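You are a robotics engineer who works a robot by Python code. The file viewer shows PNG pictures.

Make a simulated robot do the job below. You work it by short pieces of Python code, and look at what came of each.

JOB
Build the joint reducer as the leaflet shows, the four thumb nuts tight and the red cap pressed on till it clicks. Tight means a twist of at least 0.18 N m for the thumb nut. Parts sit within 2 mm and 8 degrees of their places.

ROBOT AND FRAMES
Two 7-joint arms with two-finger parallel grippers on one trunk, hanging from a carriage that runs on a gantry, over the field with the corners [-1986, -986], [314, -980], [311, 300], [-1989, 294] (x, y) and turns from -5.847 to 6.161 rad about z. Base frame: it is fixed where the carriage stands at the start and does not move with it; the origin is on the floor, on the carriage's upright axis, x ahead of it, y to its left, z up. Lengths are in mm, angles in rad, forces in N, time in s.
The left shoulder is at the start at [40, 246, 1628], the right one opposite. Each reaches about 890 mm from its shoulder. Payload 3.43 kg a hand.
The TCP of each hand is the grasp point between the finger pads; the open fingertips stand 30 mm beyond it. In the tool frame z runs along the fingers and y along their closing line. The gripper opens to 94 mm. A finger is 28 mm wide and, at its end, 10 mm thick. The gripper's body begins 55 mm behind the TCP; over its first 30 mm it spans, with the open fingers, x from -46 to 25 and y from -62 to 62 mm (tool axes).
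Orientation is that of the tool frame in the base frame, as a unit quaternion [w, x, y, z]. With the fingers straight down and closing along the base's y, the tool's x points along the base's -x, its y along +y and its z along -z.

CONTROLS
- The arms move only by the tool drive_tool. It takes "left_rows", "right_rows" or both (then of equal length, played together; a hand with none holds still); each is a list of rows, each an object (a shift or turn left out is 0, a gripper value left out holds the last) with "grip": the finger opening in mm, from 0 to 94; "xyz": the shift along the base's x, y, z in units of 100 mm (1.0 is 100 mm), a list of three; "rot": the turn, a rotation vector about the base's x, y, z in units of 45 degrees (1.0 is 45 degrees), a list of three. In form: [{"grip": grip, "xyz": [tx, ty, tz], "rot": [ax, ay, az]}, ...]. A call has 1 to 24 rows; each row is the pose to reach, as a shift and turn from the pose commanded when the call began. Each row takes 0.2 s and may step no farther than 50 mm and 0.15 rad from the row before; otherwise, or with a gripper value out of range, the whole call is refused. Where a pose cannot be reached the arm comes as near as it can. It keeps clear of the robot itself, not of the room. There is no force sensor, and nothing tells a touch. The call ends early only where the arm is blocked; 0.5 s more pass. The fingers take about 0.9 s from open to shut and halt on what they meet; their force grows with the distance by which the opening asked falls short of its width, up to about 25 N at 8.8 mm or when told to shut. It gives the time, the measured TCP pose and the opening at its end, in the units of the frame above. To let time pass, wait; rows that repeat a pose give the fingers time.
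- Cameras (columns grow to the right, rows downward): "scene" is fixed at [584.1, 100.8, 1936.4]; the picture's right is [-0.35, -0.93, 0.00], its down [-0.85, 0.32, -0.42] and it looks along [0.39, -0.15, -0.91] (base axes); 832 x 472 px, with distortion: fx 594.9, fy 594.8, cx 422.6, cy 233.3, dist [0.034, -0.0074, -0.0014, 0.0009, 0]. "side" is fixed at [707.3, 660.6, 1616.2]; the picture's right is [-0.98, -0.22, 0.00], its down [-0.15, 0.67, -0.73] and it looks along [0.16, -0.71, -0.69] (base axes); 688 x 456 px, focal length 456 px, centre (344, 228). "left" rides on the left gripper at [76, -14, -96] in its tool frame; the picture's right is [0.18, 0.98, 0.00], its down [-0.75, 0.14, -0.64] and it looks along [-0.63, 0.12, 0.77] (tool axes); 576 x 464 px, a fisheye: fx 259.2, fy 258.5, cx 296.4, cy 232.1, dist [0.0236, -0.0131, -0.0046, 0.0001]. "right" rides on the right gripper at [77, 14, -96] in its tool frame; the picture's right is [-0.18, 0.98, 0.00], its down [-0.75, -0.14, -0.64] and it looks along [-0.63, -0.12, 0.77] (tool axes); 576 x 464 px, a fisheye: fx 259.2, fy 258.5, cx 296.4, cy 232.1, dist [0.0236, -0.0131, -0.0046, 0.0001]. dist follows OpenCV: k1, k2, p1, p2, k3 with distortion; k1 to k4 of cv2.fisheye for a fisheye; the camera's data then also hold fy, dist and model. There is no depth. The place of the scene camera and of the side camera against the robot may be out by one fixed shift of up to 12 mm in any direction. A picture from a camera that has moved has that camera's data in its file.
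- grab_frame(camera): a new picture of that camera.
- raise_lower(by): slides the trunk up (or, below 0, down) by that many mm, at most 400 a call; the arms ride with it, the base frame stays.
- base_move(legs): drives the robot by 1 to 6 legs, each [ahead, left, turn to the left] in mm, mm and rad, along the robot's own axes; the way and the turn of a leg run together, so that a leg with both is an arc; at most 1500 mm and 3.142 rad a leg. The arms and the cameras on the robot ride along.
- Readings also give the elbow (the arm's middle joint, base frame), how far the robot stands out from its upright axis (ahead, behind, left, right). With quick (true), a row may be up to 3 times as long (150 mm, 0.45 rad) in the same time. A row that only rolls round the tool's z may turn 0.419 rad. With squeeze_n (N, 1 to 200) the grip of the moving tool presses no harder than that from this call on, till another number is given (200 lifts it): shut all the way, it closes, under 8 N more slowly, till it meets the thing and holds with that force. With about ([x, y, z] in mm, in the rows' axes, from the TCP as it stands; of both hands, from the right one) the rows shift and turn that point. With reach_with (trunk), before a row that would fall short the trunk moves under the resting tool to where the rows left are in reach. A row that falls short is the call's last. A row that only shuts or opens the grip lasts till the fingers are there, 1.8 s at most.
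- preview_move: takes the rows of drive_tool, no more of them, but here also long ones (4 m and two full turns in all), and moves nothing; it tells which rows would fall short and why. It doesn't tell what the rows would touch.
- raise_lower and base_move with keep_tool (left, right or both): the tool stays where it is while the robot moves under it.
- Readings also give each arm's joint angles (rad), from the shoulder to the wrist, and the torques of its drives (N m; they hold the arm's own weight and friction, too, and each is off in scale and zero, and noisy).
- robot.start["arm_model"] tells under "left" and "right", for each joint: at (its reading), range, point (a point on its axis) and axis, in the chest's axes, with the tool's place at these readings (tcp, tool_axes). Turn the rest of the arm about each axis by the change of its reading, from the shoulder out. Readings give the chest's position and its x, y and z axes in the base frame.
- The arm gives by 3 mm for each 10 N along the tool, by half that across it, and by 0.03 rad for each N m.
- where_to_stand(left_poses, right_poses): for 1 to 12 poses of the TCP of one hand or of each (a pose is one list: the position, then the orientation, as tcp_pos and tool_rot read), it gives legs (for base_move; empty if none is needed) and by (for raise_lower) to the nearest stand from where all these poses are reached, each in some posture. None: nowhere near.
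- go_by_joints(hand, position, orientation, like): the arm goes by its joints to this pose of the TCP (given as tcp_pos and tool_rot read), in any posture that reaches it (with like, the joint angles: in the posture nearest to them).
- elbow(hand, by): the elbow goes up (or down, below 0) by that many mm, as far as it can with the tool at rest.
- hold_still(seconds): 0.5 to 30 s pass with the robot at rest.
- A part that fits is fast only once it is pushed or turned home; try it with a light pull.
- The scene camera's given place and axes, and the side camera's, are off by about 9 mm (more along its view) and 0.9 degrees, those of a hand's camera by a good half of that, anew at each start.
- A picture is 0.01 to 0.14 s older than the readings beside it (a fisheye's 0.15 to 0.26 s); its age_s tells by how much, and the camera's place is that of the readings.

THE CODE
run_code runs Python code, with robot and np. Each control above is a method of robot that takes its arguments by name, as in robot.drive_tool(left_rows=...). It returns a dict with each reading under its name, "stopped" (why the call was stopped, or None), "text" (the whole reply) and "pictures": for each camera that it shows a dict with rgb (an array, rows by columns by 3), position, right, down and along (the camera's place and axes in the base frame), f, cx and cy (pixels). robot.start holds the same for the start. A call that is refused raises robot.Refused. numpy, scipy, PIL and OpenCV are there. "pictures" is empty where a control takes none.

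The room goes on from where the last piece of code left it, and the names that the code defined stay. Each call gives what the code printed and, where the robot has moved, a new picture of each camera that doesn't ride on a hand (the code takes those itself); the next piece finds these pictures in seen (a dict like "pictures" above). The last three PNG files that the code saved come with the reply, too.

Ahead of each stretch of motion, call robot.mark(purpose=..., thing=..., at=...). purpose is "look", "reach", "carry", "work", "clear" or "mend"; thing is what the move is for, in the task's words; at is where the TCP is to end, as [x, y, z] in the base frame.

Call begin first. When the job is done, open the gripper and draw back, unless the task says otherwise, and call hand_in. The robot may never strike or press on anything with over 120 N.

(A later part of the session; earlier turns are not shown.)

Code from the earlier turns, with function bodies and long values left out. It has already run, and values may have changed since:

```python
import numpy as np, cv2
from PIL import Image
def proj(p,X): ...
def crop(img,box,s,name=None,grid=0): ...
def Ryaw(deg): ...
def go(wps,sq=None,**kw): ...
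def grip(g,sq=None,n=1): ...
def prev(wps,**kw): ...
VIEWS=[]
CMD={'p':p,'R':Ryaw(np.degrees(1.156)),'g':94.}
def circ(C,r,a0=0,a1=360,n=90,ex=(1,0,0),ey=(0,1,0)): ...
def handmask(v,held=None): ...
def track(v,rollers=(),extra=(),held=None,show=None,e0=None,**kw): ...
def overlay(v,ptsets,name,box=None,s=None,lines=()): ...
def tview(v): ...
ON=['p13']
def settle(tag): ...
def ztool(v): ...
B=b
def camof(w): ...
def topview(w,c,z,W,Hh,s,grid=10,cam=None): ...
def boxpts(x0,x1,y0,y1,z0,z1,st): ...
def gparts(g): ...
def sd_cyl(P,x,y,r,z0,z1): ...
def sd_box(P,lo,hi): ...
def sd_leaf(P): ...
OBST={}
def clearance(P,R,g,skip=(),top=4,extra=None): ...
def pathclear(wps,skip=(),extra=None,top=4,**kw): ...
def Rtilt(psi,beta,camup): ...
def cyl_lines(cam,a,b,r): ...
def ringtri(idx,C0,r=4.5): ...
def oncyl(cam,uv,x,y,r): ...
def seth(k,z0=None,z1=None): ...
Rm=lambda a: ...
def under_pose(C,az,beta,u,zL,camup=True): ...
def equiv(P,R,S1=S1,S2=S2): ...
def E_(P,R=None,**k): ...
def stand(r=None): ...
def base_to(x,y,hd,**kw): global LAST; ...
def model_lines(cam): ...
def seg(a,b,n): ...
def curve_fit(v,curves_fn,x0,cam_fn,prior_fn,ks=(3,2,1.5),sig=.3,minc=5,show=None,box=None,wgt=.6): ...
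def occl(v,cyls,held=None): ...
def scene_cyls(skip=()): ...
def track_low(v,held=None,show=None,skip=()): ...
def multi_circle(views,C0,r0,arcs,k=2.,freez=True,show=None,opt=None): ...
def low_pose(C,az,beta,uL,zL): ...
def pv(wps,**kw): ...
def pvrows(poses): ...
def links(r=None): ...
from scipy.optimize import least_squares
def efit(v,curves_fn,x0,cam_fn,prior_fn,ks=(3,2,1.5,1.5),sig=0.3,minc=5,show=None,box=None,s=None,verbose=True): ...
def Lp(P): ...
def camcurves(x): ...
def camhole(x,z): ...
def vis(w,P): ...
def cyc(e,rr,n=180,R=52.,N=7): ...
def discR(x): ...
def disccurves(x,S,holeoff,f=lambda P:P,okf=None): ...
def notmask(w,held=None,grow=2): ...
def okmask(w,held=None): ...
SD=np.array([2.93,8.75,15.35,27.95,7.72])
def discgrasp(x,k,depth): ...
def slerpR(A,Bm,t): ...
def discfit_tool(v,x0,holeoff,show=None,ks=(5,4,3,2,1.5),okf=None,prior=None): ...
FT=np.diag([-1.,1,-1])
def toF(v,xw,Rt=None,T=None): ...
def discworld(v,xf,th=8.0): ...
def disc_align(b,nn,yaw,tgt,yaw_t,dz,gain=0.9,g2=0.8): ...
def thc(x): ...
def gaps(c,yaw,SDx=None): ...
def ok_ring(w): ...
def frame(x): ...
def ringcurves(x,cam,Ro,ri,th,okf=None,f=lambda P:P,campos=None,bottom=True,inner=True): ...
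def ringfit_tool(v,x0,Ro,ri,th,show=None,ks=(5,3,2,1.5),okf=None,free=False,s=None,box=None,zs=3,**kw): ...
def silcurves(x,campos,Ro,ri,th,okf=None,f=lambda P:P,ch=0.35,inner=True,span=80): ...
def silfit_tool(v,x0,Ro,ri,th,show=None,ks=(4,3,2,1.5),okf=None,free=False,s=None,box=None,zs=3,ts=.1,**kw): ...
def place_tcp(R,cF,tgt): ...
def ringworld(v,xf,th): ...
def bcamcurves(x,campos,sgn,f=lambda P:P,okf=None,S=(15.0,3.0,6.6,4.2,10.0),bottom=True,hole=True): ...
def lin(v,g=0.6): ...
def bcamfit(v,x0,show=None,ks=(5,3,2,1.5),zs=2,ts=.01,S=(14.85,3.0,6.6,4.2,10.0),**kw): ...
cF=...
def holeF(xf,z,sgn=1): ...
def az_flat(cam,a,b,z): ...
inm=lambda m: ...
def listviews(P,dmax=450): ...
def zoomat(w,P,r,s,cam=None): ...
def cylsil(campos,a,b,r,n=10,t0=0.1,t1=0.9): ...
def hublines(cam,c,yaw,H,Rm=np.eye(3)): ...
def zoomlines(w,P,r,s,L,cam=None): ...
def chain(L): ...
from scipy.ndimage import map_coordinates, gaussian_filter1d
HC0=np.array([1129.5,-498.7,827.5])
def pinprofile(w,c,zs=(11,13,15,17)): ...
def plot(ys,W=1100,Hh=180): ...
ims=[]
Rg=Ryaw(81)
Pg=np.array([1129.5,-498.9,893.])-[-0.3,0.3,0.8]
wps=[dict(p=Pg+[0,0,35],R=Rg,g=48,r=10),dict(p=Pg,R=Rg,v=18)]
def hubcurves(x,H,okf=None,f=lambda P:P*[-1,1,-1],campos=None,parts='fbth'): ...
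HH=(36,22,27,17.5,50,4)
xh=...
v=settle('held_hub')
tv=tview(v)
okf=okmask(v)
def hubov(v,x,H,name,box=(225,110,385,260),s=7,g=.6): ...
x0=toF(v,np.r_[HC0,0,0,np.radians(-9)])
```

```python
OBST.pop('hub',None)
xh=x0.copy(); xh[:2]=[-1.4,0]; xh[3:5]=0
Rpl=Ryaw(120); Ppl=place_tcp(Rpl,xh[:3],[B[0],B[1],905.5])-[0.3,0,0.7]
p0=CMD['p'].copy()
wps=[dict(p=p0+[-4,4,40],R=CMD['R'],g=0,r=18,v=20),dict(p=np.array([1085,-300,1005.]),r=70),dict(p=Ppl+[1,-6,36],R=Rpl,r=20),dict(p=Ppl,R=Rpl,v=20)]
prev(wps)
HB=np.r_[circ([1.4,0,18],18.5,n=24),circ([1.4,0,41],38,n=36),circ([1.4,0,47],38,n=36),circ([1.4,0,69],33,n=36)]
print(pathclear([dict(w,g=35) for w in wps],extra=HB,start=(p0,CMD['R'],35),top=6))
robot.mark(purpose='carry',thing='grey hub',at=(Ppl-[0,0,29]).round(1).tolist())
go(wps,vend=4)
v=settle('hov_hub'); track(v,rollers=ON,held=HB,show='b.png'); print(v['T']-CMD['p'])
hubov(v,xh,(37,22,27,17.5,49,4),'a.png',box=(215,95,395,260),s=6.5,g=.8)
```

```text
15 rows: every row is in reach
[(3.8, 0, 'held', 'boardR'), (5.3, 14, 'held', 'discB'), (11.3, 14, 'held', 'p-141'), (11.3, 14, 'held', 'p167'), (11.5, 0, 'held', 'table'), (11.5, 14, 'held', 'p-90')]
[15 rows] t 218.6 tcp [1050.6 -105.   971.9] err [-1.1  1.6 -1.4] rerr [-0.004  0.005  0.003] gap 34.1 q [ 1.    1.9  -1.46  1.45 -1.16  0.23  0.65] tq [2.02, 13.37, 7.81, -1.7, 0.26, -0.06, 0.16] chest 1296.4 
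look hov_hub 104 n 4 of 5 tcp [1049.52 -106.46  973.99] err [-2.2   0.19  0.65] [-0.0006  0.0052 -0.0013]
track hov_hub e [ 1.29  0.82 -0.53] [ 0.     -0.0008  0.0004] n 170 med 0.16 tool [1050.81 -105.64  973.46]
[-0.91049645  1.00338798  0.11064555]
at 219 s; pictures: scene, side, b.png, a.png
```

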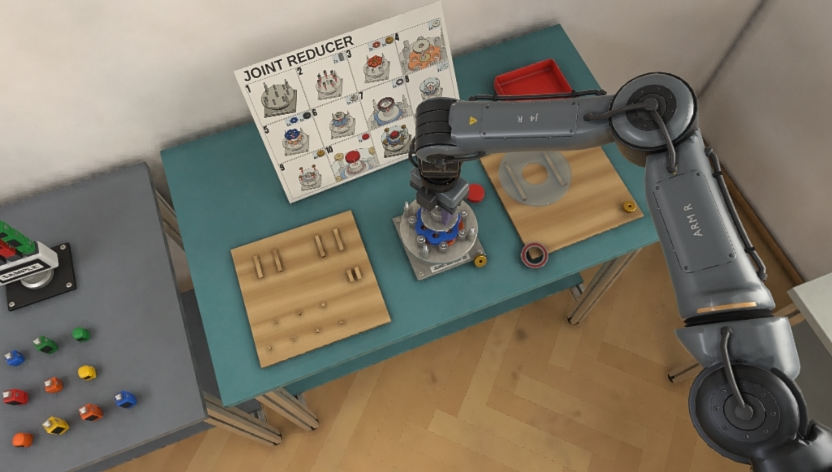

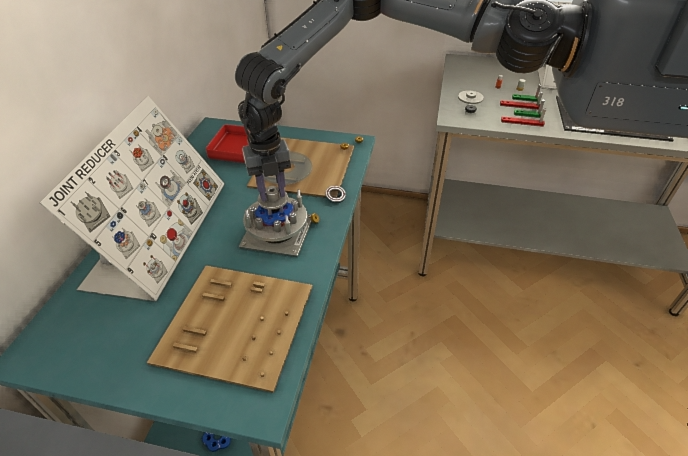

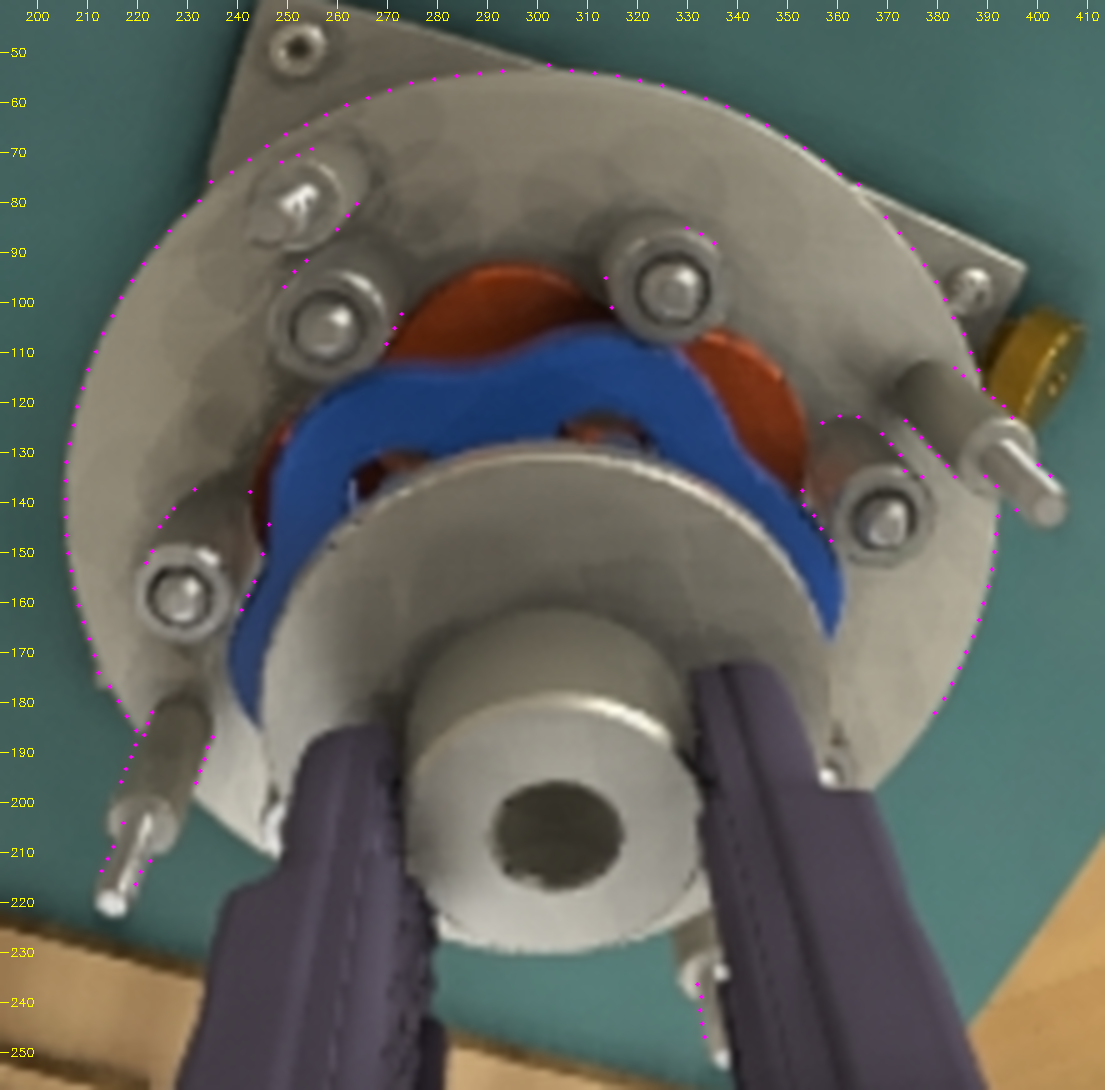

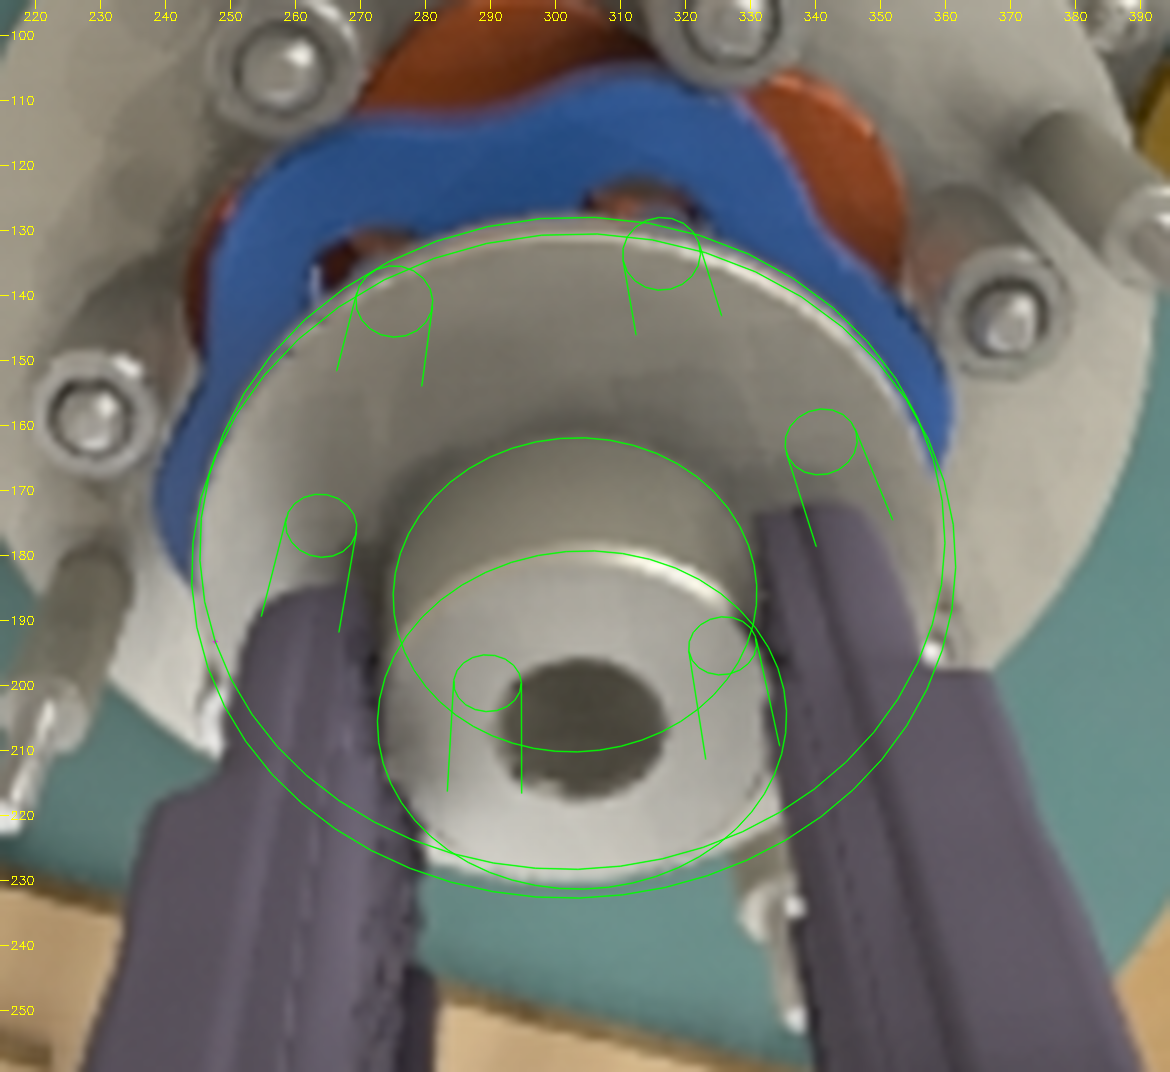

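```python
for i in (36,37,35,44,45):
    w=VIEWS[i]; cam=camof(w); wl=lin(w,1.5)
    d=cam['position']-HC0; d[2]=0; d/=np.linalg.norm(d); s=np.array([-d[1],d[0],0]); a=np.degrees(np.arctan2(d[1],d[0]))
    def cv_(x):
        c=HC0+s*x[0]; Rf,zf0,zf1,Rb,zt=x[1:6]; C=cylsil(cam['position'],c+[0,0,zf1+4],c+[0,0,zt-3],Rb,10,0,1)
        C+=cylsil(cam['position'],c+[0,0,zf0+1.2],c+[0,0,zf1-1.2],Rf,4,0,1)
        C+=[circ(c+[0,0,zt],Rb-.7,a+130,a+230,14),circ(c+[0,0,zf0],Rf-.5,a-55,a+55,30),circ(c+[0,0,zf1],Rf-.5,a+100,a+140,8),circ(c+[0,0,zf1],Rf-.5,a+220,a+260,8)]
        return C
    x,sg=efit(wl,cv_,[-1,36.5,22,27,17.5,49],lambda x:cam,lambda x:np.r_[(x[1:]-[36.5,22,27,17.5,49])/5],ks=(1.5,1.5,1),minc=2,show={36:'a.png',44:'b.png'}.get(i),s=18,verbose=False)
    print(i,x.round(2),sg.round(2))
```

```text
36 [ 0.07 35.86 21.87 25.96 17.36 49.8 ] [0.19 0.59 0.17 0.3  0.2  0.28]
37 [-0.21 35.9  22.7  27.05 17.39 51.13] [0.19 0.51 0.16 0.3  0.2  0.31]
35 [-0.71 35.86 21.46 24.94 17.31 47.86] [0.2  0.72 0.19 0.32 0.21 0.31]
44 [-2.6  35.69 23.09 28.9  16.74 49.04] [0.2  0.49 0.17 0.28 0.22 0.26]
45 [-1.82 35.09 22.1  28.   16.78 48.13] [0.21 0.6  0.19 0.28 0.22 0.28]
at 219 s; pictures: a.png, b.png
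```

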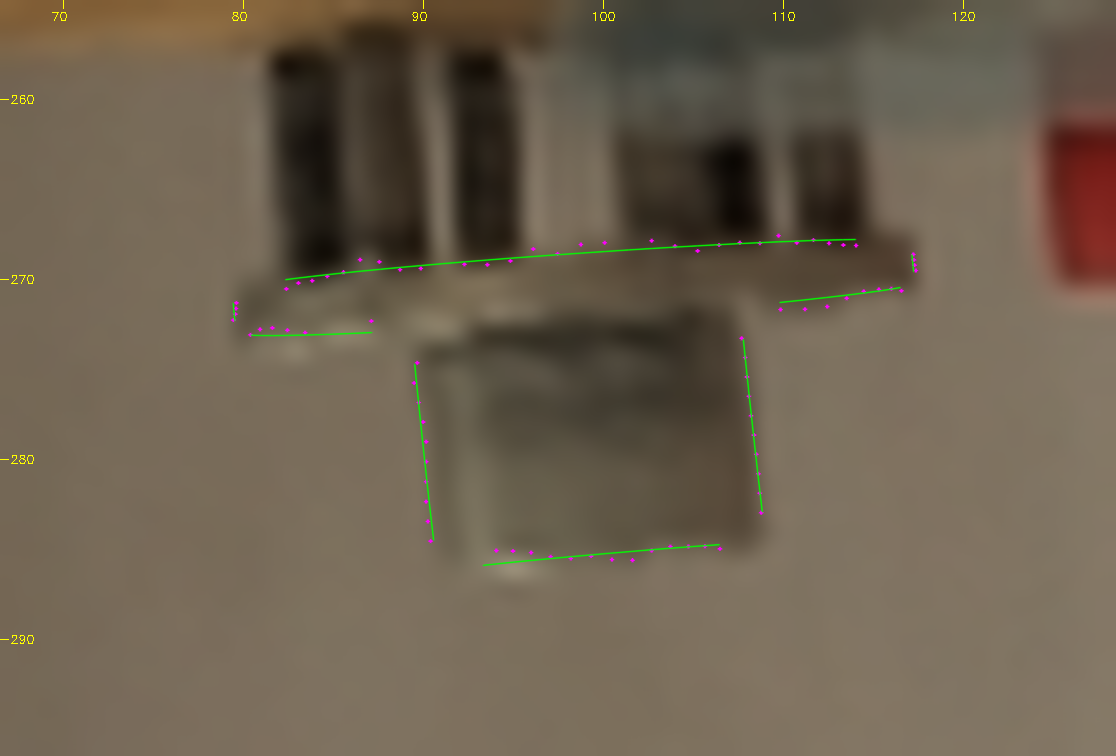

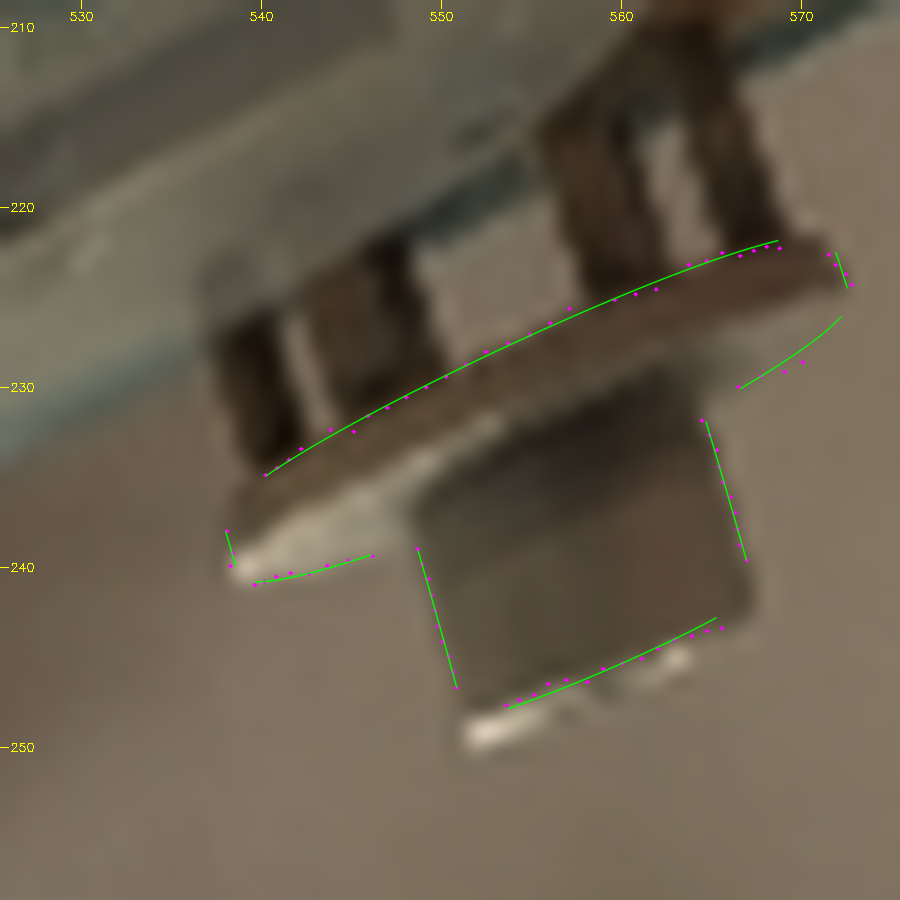

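```python
HH=(36.2,22,27,17.5,49,4)
def hubfit(v,x0,show=None,zs=1.0,Rf=None):
    tv=tview(v); okf=okmask(v)
    def cv_(x):
        Rm=discR(x); T=lambda P:(x[:3]+np.array(P)@Rm.T)*[-1,1,-1]; d=Rm.T@(cF-x[:3]); a=np.degrees(np.arctan2(d[1],d[0])); o=dict(ok=okf)
        return [(T(circ([0,0,22.5],x[6],a-58,a+58,44)),dict(o,wts=[1,0,-1],k=2.5)),(T(circ([0,0,26.5],x[6],a+66,a+100,12)),o),(T(circ([0,0,26.5],x[6],a-100,a-66,12)),o),
                (T(circ([0,0,48.6],17.2,a+145,a+215,20)),o),(T(circ([0,0,48.6],x[7],0,360,36)),o)]
    x,sg=efit(v,cv_,np.r_[x0[:6],Rf or 36.2,6.9],lambda x:tv,lambda x:np.r_[(x[2]+68.3)/zs,x[3:5]/.006,(x[5]-x0[5])/.001,(x[6]-(Rf or 36.2))/.3,(x[7]-6.9)/.5],ks=(3,2,1.5),minc=3,show=show,s=7,box=(230,115,375,245))
    print('in tool F',x[:3].round(2),np.degrees(x[3:6]).round(2),x[6:].round(2),sg[:3].round(2)); return x
xh1=hubfit(v,np.r_[-1.9,0,-68.3,0,0,xh[5]],show='a.png')
def hubworld(v,x):
    RFw=v['TR']@FT; Rd=RFw@discR(x); c=v['T']+RFw@x[:3]; n=Rd[:,2]; yaw=np.degrees(np.arctan2(Rd[1,0],Rd[0,0]))
    print('pin tips',(c-[B[0],B[1],0]).round(2),'tilt',np.degrees(n[:2]).round(2),'yaw',round(yaw,2),'tool-cmd',(v['T']-CMD['p']).round(2)); return c,n,yaw
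b,nn,yaw=hubworld(v,xh1)
# the discs' present places, from this view
cam=camof(v); mk=handmask(v,HB); okr=ok_ring(v)
okd=lambda p,P: okr(p,P)&~mk[np.clip(np.round(p[:,1]).astype(int),0,463),np.clip(np.round(p[:,0]).astype(int),0,575)]
xs,sg=efit(v,lambda x:disccurves(x,SD,30,okf=okd),np.r_[B[0],B[1]+3,898,0,0,np.radians(-60)],lambda x:cam,lambda x:np.r_[(x[2]-898)/.3,x[3:5]/.002],ks=(2,1.5)); print('blue',(xs[:3]-[B[0],B[1],0]).round(2),np.degrees(xs[3:]).round(2))
```

```text
efit n 106 med 0.38 per [(40, -0.14), (9, 0.56), (3, 0.04), (20, 0.5), (34, -0.01)]
in tool F [ -3.52   0.16 -66.16] [  0.19   0.73 -90.04] [36.22  7.24] [0.38 0.11 0.44]
pin tips [ -0.58  -0.95 907.29] tilt [0.06 0.76] yaw 29.91 tool-cmd [-0.91  1.    0.11]
efit n 54 med 0.43 per [(46, -0.32), None, (5, 0.59), None, None, None, None, (3, 0.46)]
blue [ -0.11   2.21 898.79] [ -0.02  -0.09 -59.92]
at 219 s; pictures: a.png
```

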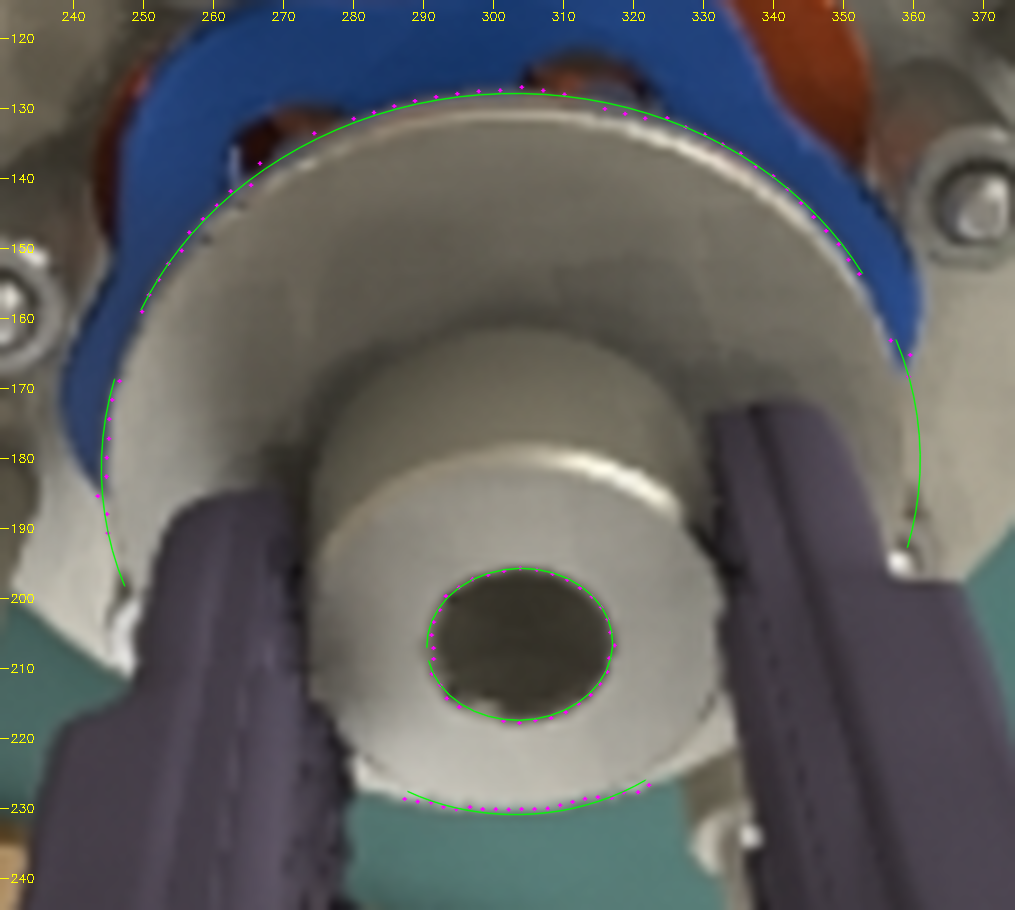

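```python
def flangefit(v,x0,R=36.0,show=None,far=(118,242),side=100,hole=True,g=1.5,zt=48.6):
    tv=tview(v); okf=okmask(v) 
    def cv_(x):
        Rm=discR(x); T=lambda P:(x[:3]+np.array(P)@Rm.T)*[-1,1,-1]; d=Rm.T@(cF-x[:3]); a=np.degrees(np.arctan2(d[1],d[0])); o=dict(ok=okf)
        C=[(T(circ([0,0,22.5],R,a-58,a+58,44)),dict(o,wts=[1,0,-1],k=1.5)),(T(circ([0,0,26.5],R,a+66,a+side,16)),dict(o,wts=[1,0,-1])),(T(circ([0,0,26.5],R,a-side,a-66,16)),dict(o,wts=[1,0,-1])),
           (T(circ([0,0,26.5],R,a+far[0],a+far[1],40)),dict(o,wts=[1,0,-1] if v['tag']!='hov_hub' else None))]
        if hole: C.append((T(circ([0,0,x[7]],x[6],0,360,36)),o))
        return C
    x,sg=efit(lin(v,g),cv_,np.r_[x0[:6],7.0,zt],lambda x:tv,lambda x:np.r_[(x[2]-x0[2])/10,x[3:5]/.003,(x[5]-x0[5])/.001,(x[6]-7)/.5,(x[7]-zt)/5],ks=(3,2,1.5),minc=2,show=show,s=7)
    print(v['tag'],'in tool F',x[:3].round(2),np.degrees(x[3:6]).round(2),x[6:].round(2),sg[:3].round(2),'world',(v['tcp']+v['toolR']@FT@x[:3]).round(1)); return x
w=VIEWS[101]; flangefit(w,toF(w,np.r_[HC0,0,0,0]),show='a.png')
w=VIEWS[102]; flangefit(w,toF(w,np.r_[HC0,0,0,0]),show='b.png')
w=VIEWS[103]; flangefit(w,np.r_[-2,0,-68,0,0,0])
w=VIEWS[104]; xh2=flangefit(w,np.r_[-2,0,-68,0,0,xh[5]],show='c.png')
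```

```text
efit n 139 med 0.28 per [(41, -0.01), (6, 0.57), (16, -0.05), (40, -0.02), (36, -0.02)]
over_hub in tool F [  -6.67    0.16 -174.87] [ -0.01   0.06 -80.67] [ 7.02 50.27] [0.14 0.1  0.35] world [1129.2 -497.7  824.1]
efit n 99 med 0.2 per [(35, 0.01), (7, 0.01), (1, -0.99), (26, -0.02), (30, 0.03)]
at_hub in tool F [ -0.35  -1.03 -70.28] [ -0.09   0.11 -81.13] [ 6.81 48.87] [0.13 0.08 0.19] world [1130.5 -498.7  825.5]
efit n 99 med 0.22 per [(36, 0.06), (9, -0.25), (8, -0.41), (17, 0.19), (29, 0.05)]
held_hub in tool F [ -1.49  -0.35 -69.88] [-0.1   0.37 -0.  ] [ 6.8  48.69] [0.13 0.09 0.19] world [1129.  -499.5  826.2]
efit n 108 med 0.19 per [(40, -0.0), (10, -0.02), (5, 0.47), (17, -0.02), (36, -0.02)]
hov_hub in tool F [ -2.5   -0.31 -68.53] [ -0.26  -0.11 -90.04] [ 7.32 50.74] [0.12 0.08 0.17] world [1050.7 -108.5  905.5]
at 219 s; pictures: a.png, b.png, c.png
```

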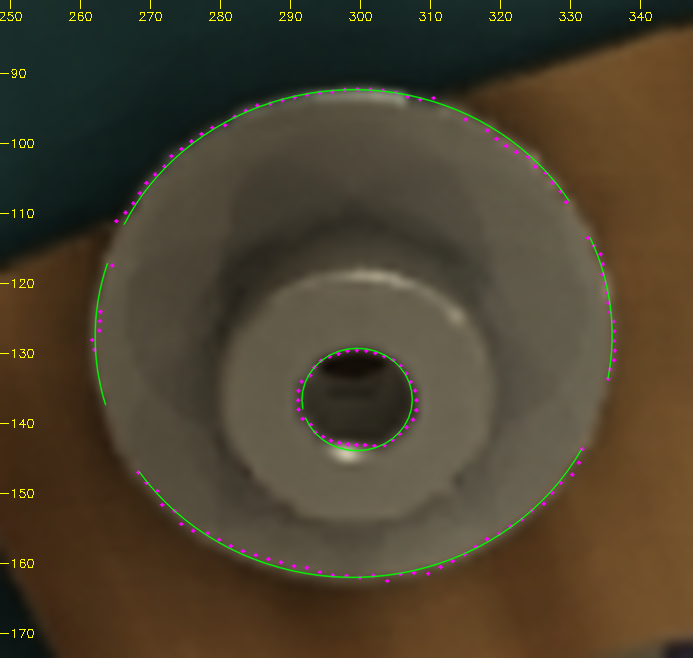

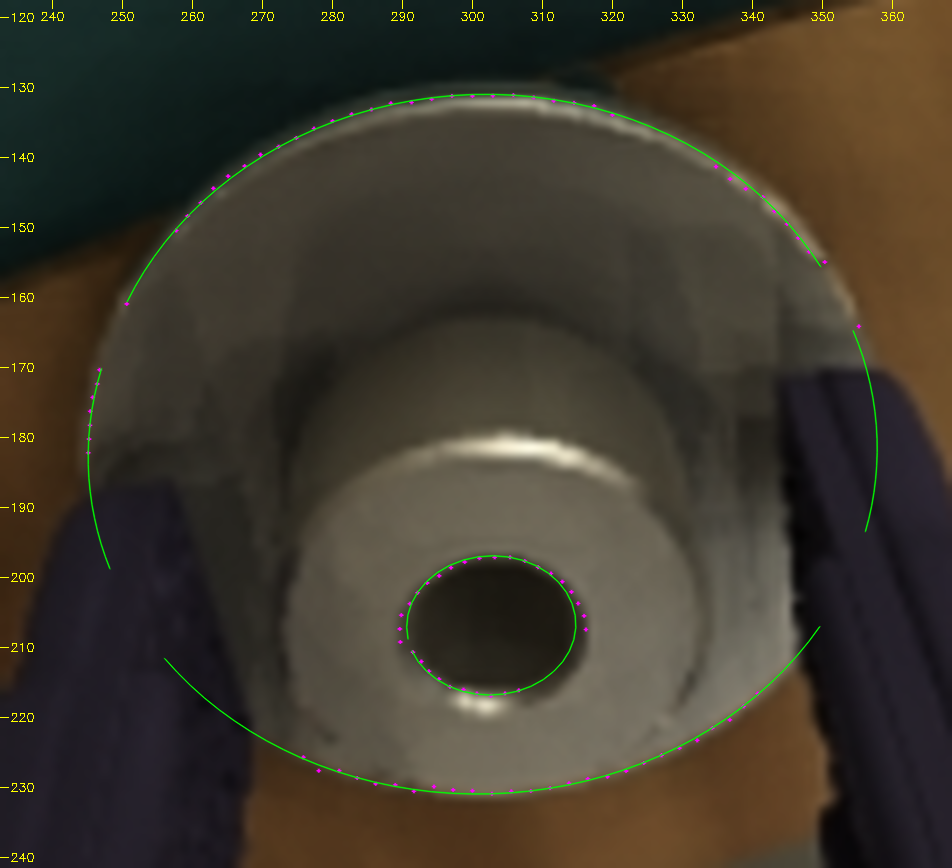

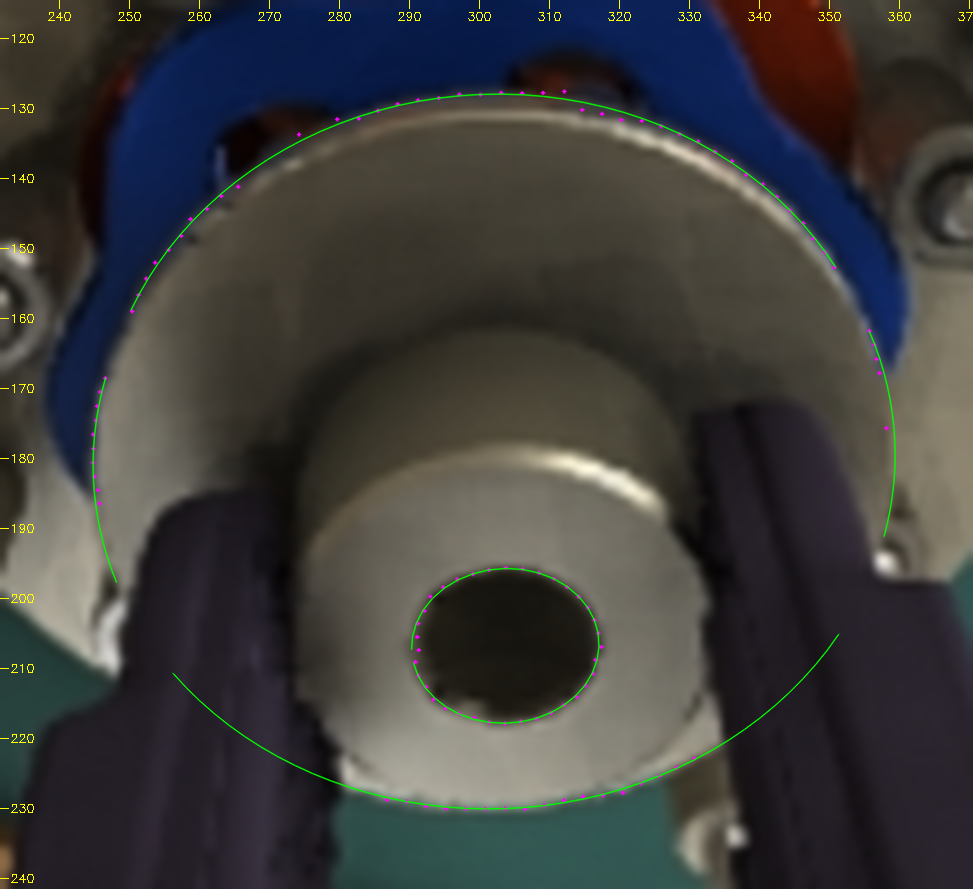

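```python
xh=np.r_[-2.4,-0.1,-68.4,0,0,xh[5]]
b,nn,yaw=hubworld(v,xh)
d=np.r_[B[:2]+[-0.1,0.1]-b[:2],0]; print(d)
p0=CMD['p'].copy()
go([dict(p=p0+d+[0,0,-4],v=5),dict(p=p0+d+[0,0,-18],v=6)],vend=3)
v=settle('in_hub'); track(v,rollers=ON,held=HB); x_=flangefit(v,xh,show='a.png'); b,nn,yaw=hubworld(v,xh)
crop(lin(v,.8)['rgb'],(215,95,395,260),6.5,'b.png')
```

```text
pin tips [ -0.93   0.15 905.05] tilt [0.25 0.03] yaw 29.91 tool-cmd [-0.91  1.    0.11]
[ 0.82574639 -0.04825483  0.        ]
[4 rows] t 220.2 tcp [1049.9 -105.6  955.3] err [-2.6  1.1 -0. ] rerr [-0.004  0.005 -0.   ] gap 34.1 q [ 0.99  1.88 -1.5   1.43 -1.1   0.24  0.66] tq [1.85, 13.54, 7.7, -2.07, 0.25, -0.08, 0.11] chest 1296.4 
look in_hub 105 n 4 of 5 tcp [1050.66 -105.73  955.33] err [-1.89  0.97 -0.02] [-0.0012  0.0044 -0.0008]
track in_hub e [1.29 0.09 0.97] [-0.0009 -0.0003 -0.0006] n 180 med 0.17 tool [1051.95 -105.64  956.3 ]
efit n 106 med 0.21 per [(44, 0.09), (12, -0.24), (8, -0.06), (6, 0.35), (36, -0.02)]
in_hub in tool F [ -2.43  -0.24 -68.21] [ -0.16   0.08 -90.04] [ 7.37 50.03] [0.11 0.07 0.2 ] world [1051.8 -107.8  887.1]
pin tips [  0.23   0.05 887.9 ] tilt [0.23 0.12] yaw 29.88 tool-cmd [-0.6   1.05  0.95]
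at 221 s; pictures: scene, side, a.png, b.png
```

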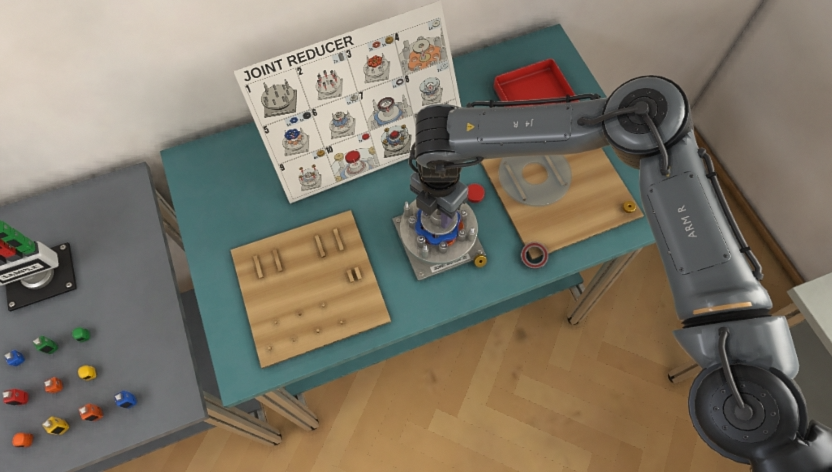

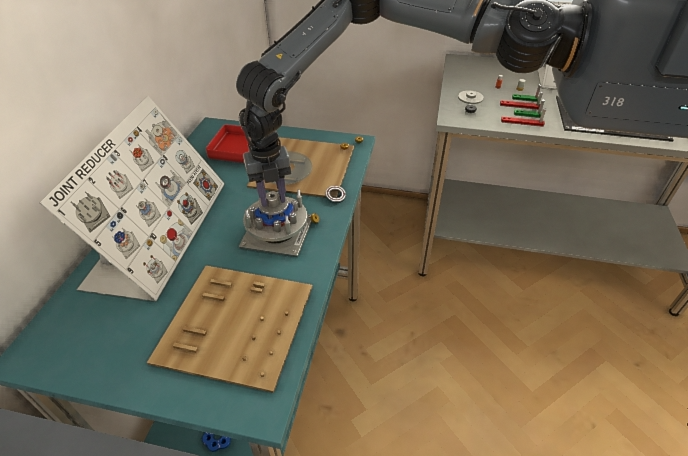

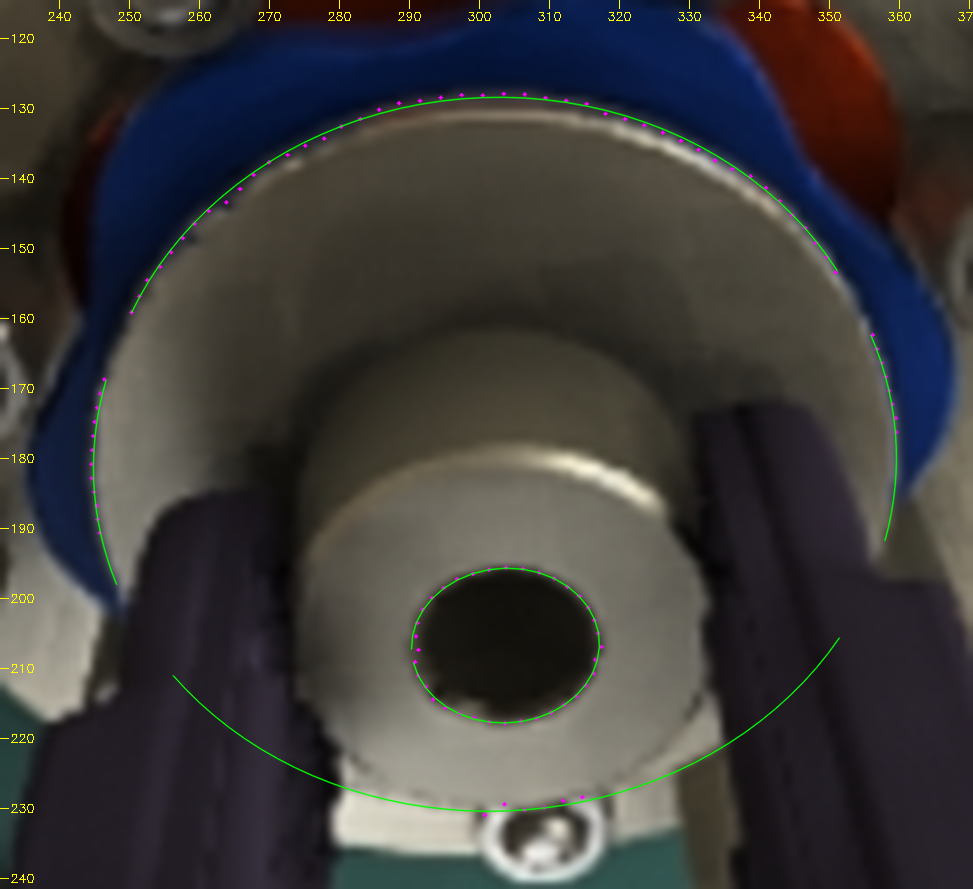

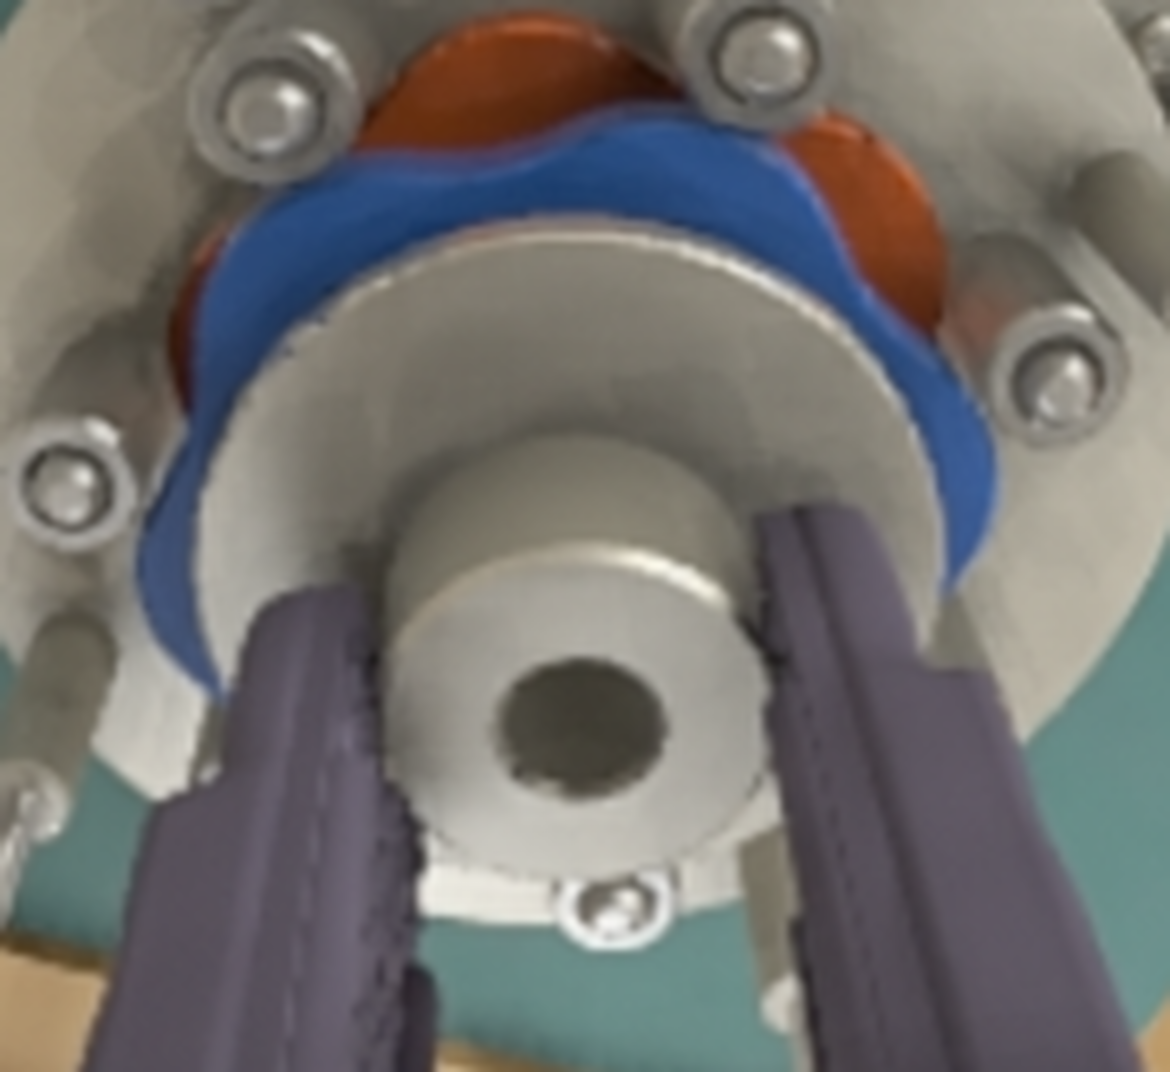

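```python
p0=CMD['p'].copy()
go([dict(p=p0+[-0.2,-0.1,-13.5],v=4.5)],vend=2.5)
v=settle('dn_hub'); track(v,rollers=ON,held=HB); x_=flangefit(v,xh); b,nn,yaw=hubworld(v,np.r_[x_[:3],0,0,xh[5]])
crop(lin(v,.8)['rgb'],(215,95,395,260),6.5,'b.png')
```

```text
[4 rows] t 221.7 tcp [1050.6 -105.9  944.6] err [-1.7  0.9  2.8] rerr [-0.     0.007  0.003] gap 34.1 q [ 0.98  1.87 -1.54  1.42 -1.07  0.24  0.67] tq [0.3, 11.51, 4.53, -3.16, 0.31, -0.72, 0.03] chest 1296.6 
look dn_hub 106 n 4 of 5 tcp [1049.91 -105.6   945.12] err [-2.43  1.19  3.27] [ 0.0021  0.006  -0.001 ]
track dn_hub e [ 1.76 -0.35  0.27] [-0.0005  0.0006 -0.0013] n 207 med 0.15 tool [1051.68 -105.95  945.39]
efit n 116 med 0.22 per [(43, 0.15), (12, -0.29), (8, -0.31), (17, 0.2), (36, -0.02)]
dn_hub in tool F [ -2.2   -0.28 -68.88] [ -0.11   0.5  -90.04] [ 7.45 49.84] [0.12 0.08 0.17] world [1050.8 -107.2  876.2]
pin tips [ -0.17   0.24 876.5 ] tilt [ 0.38 -0.09] yaw 29.83 tool-cmd [-0.67  0.84  3.54]
at 222 s; pictures: scene, side, b.png
```

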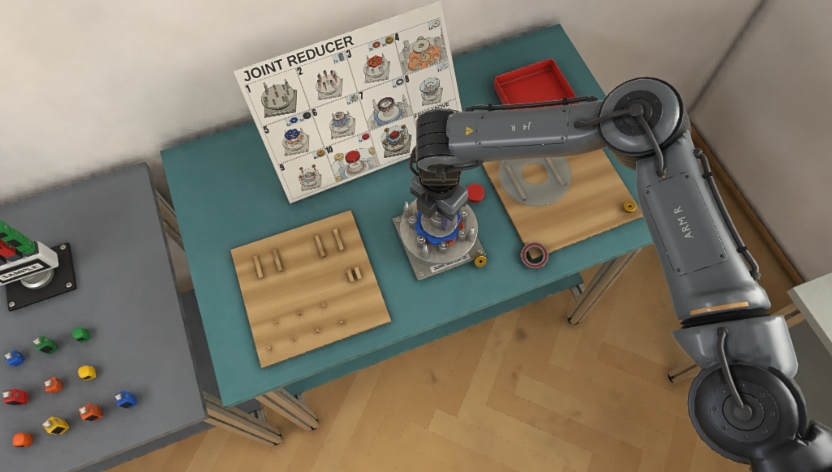

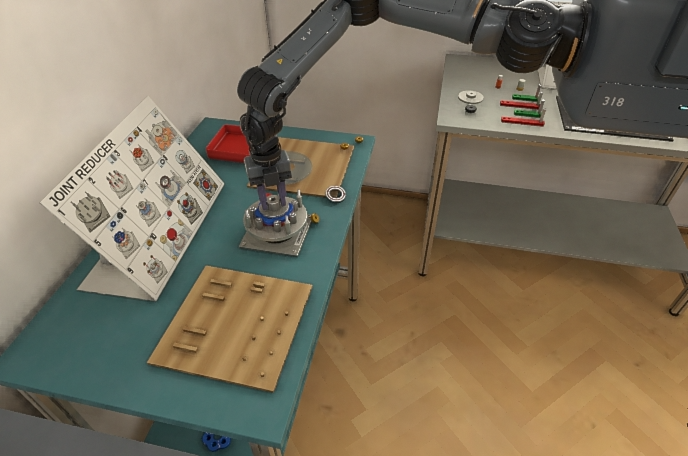

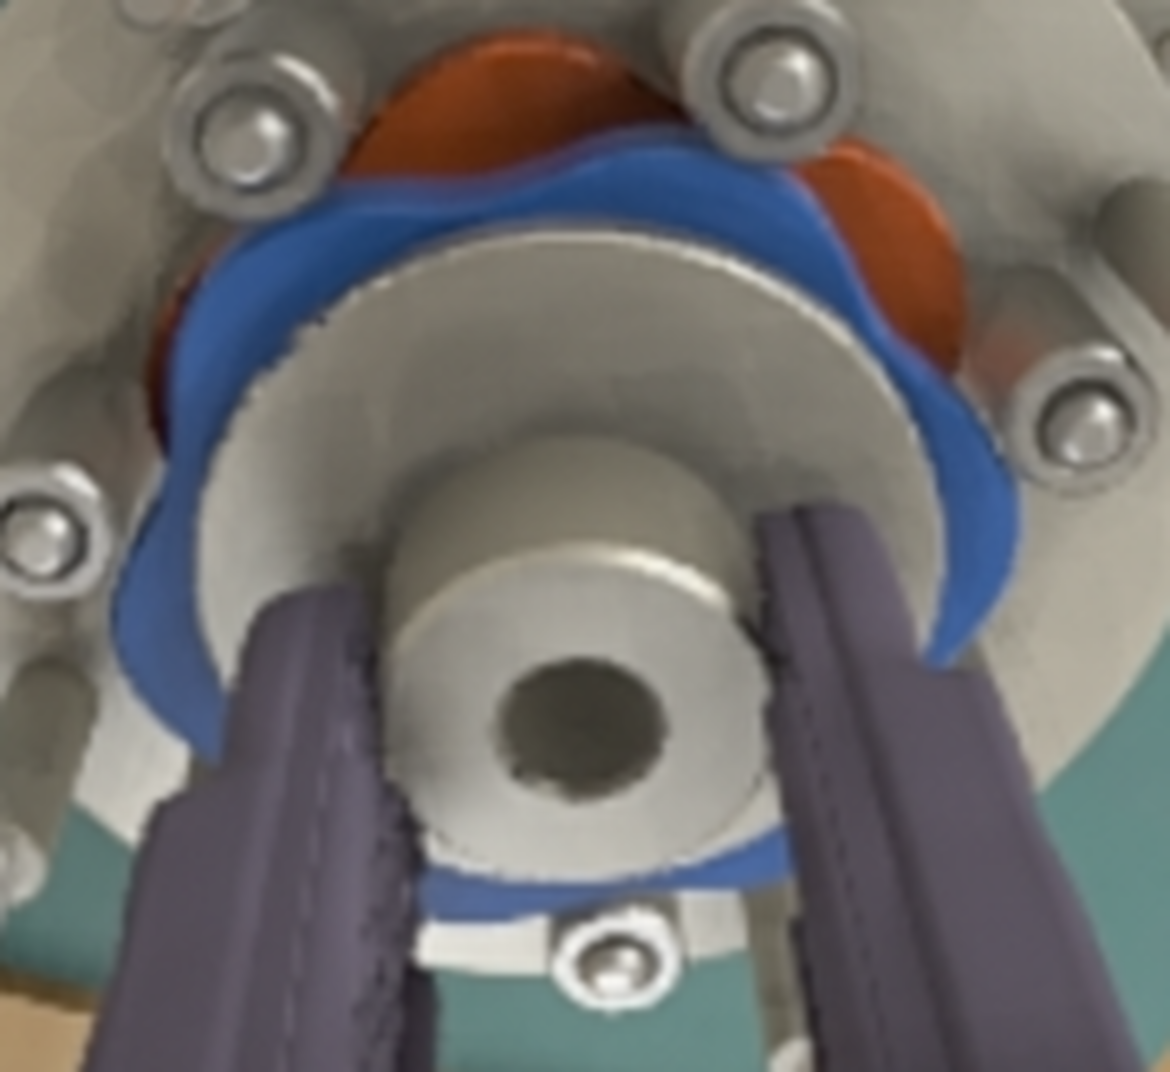

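```python
OBST['flange']=('cyl',B[0],B[1],36,898,904); OBST['boss']=('cyl',B[0],B[1],17.5,903,926)
LV=listviews((940,-273,835),360); print(LV)
```

```text
[(9, 'hover1', 320, 40, 66), (22, 'hov_p116', 293, 44, 87), (23, 'al_p116', 293, 45, 87), (24, 'rel_p116', 272, 49, 88), (27, 'hov_p-39', 282, 42, 17), (28, 'al_p-39', 279, 42, 17), (29, 'rel_p-39', 259, 47, 17), (35, 'pre_rl', 228, 76, 134), (36, 'at_rl', 206, 80, 129), (37, 'held_rl', 203, 81, 129), (38, 'hov_p167', 286, 37, 81), (39, 'rel_p167', 264, 40, 81), (51, 'pre_base', 282, 15, -27), (55, 'near_cam', 333, 66, 83), (56, 'at_cam', 324, 66, 82), (57, 'cam_gripped', 325, 66, 82), (59, 'cam_over', 346, 51, 62), (60, 'cam_on', 340, 52, 62), (61, 'cam_rel', 340, 52, 62), (104, 'hov_hub', 292, 35, 32), (105, 'in_hub', 279, 37, 32), (106, 'dn_hub', 270, 39, 32)]
at 222 s; pictures: none, as the robot has not moved
```

```python
Image.fromarray(np.vstack([np.hstack([zoomat(VIEWS[i],(940,-273,835),40,6) for i in r]) for r in ((24,29,36),(39,51,106))])).save('a.png')
Image.fromarray(np.hstack([topview(VIEWS[i],(942,-272),836,100,100,5) for i in (51,106,39)])).save('b.png')
```

```text
at 222 s; pictures: a.png, b.png
```

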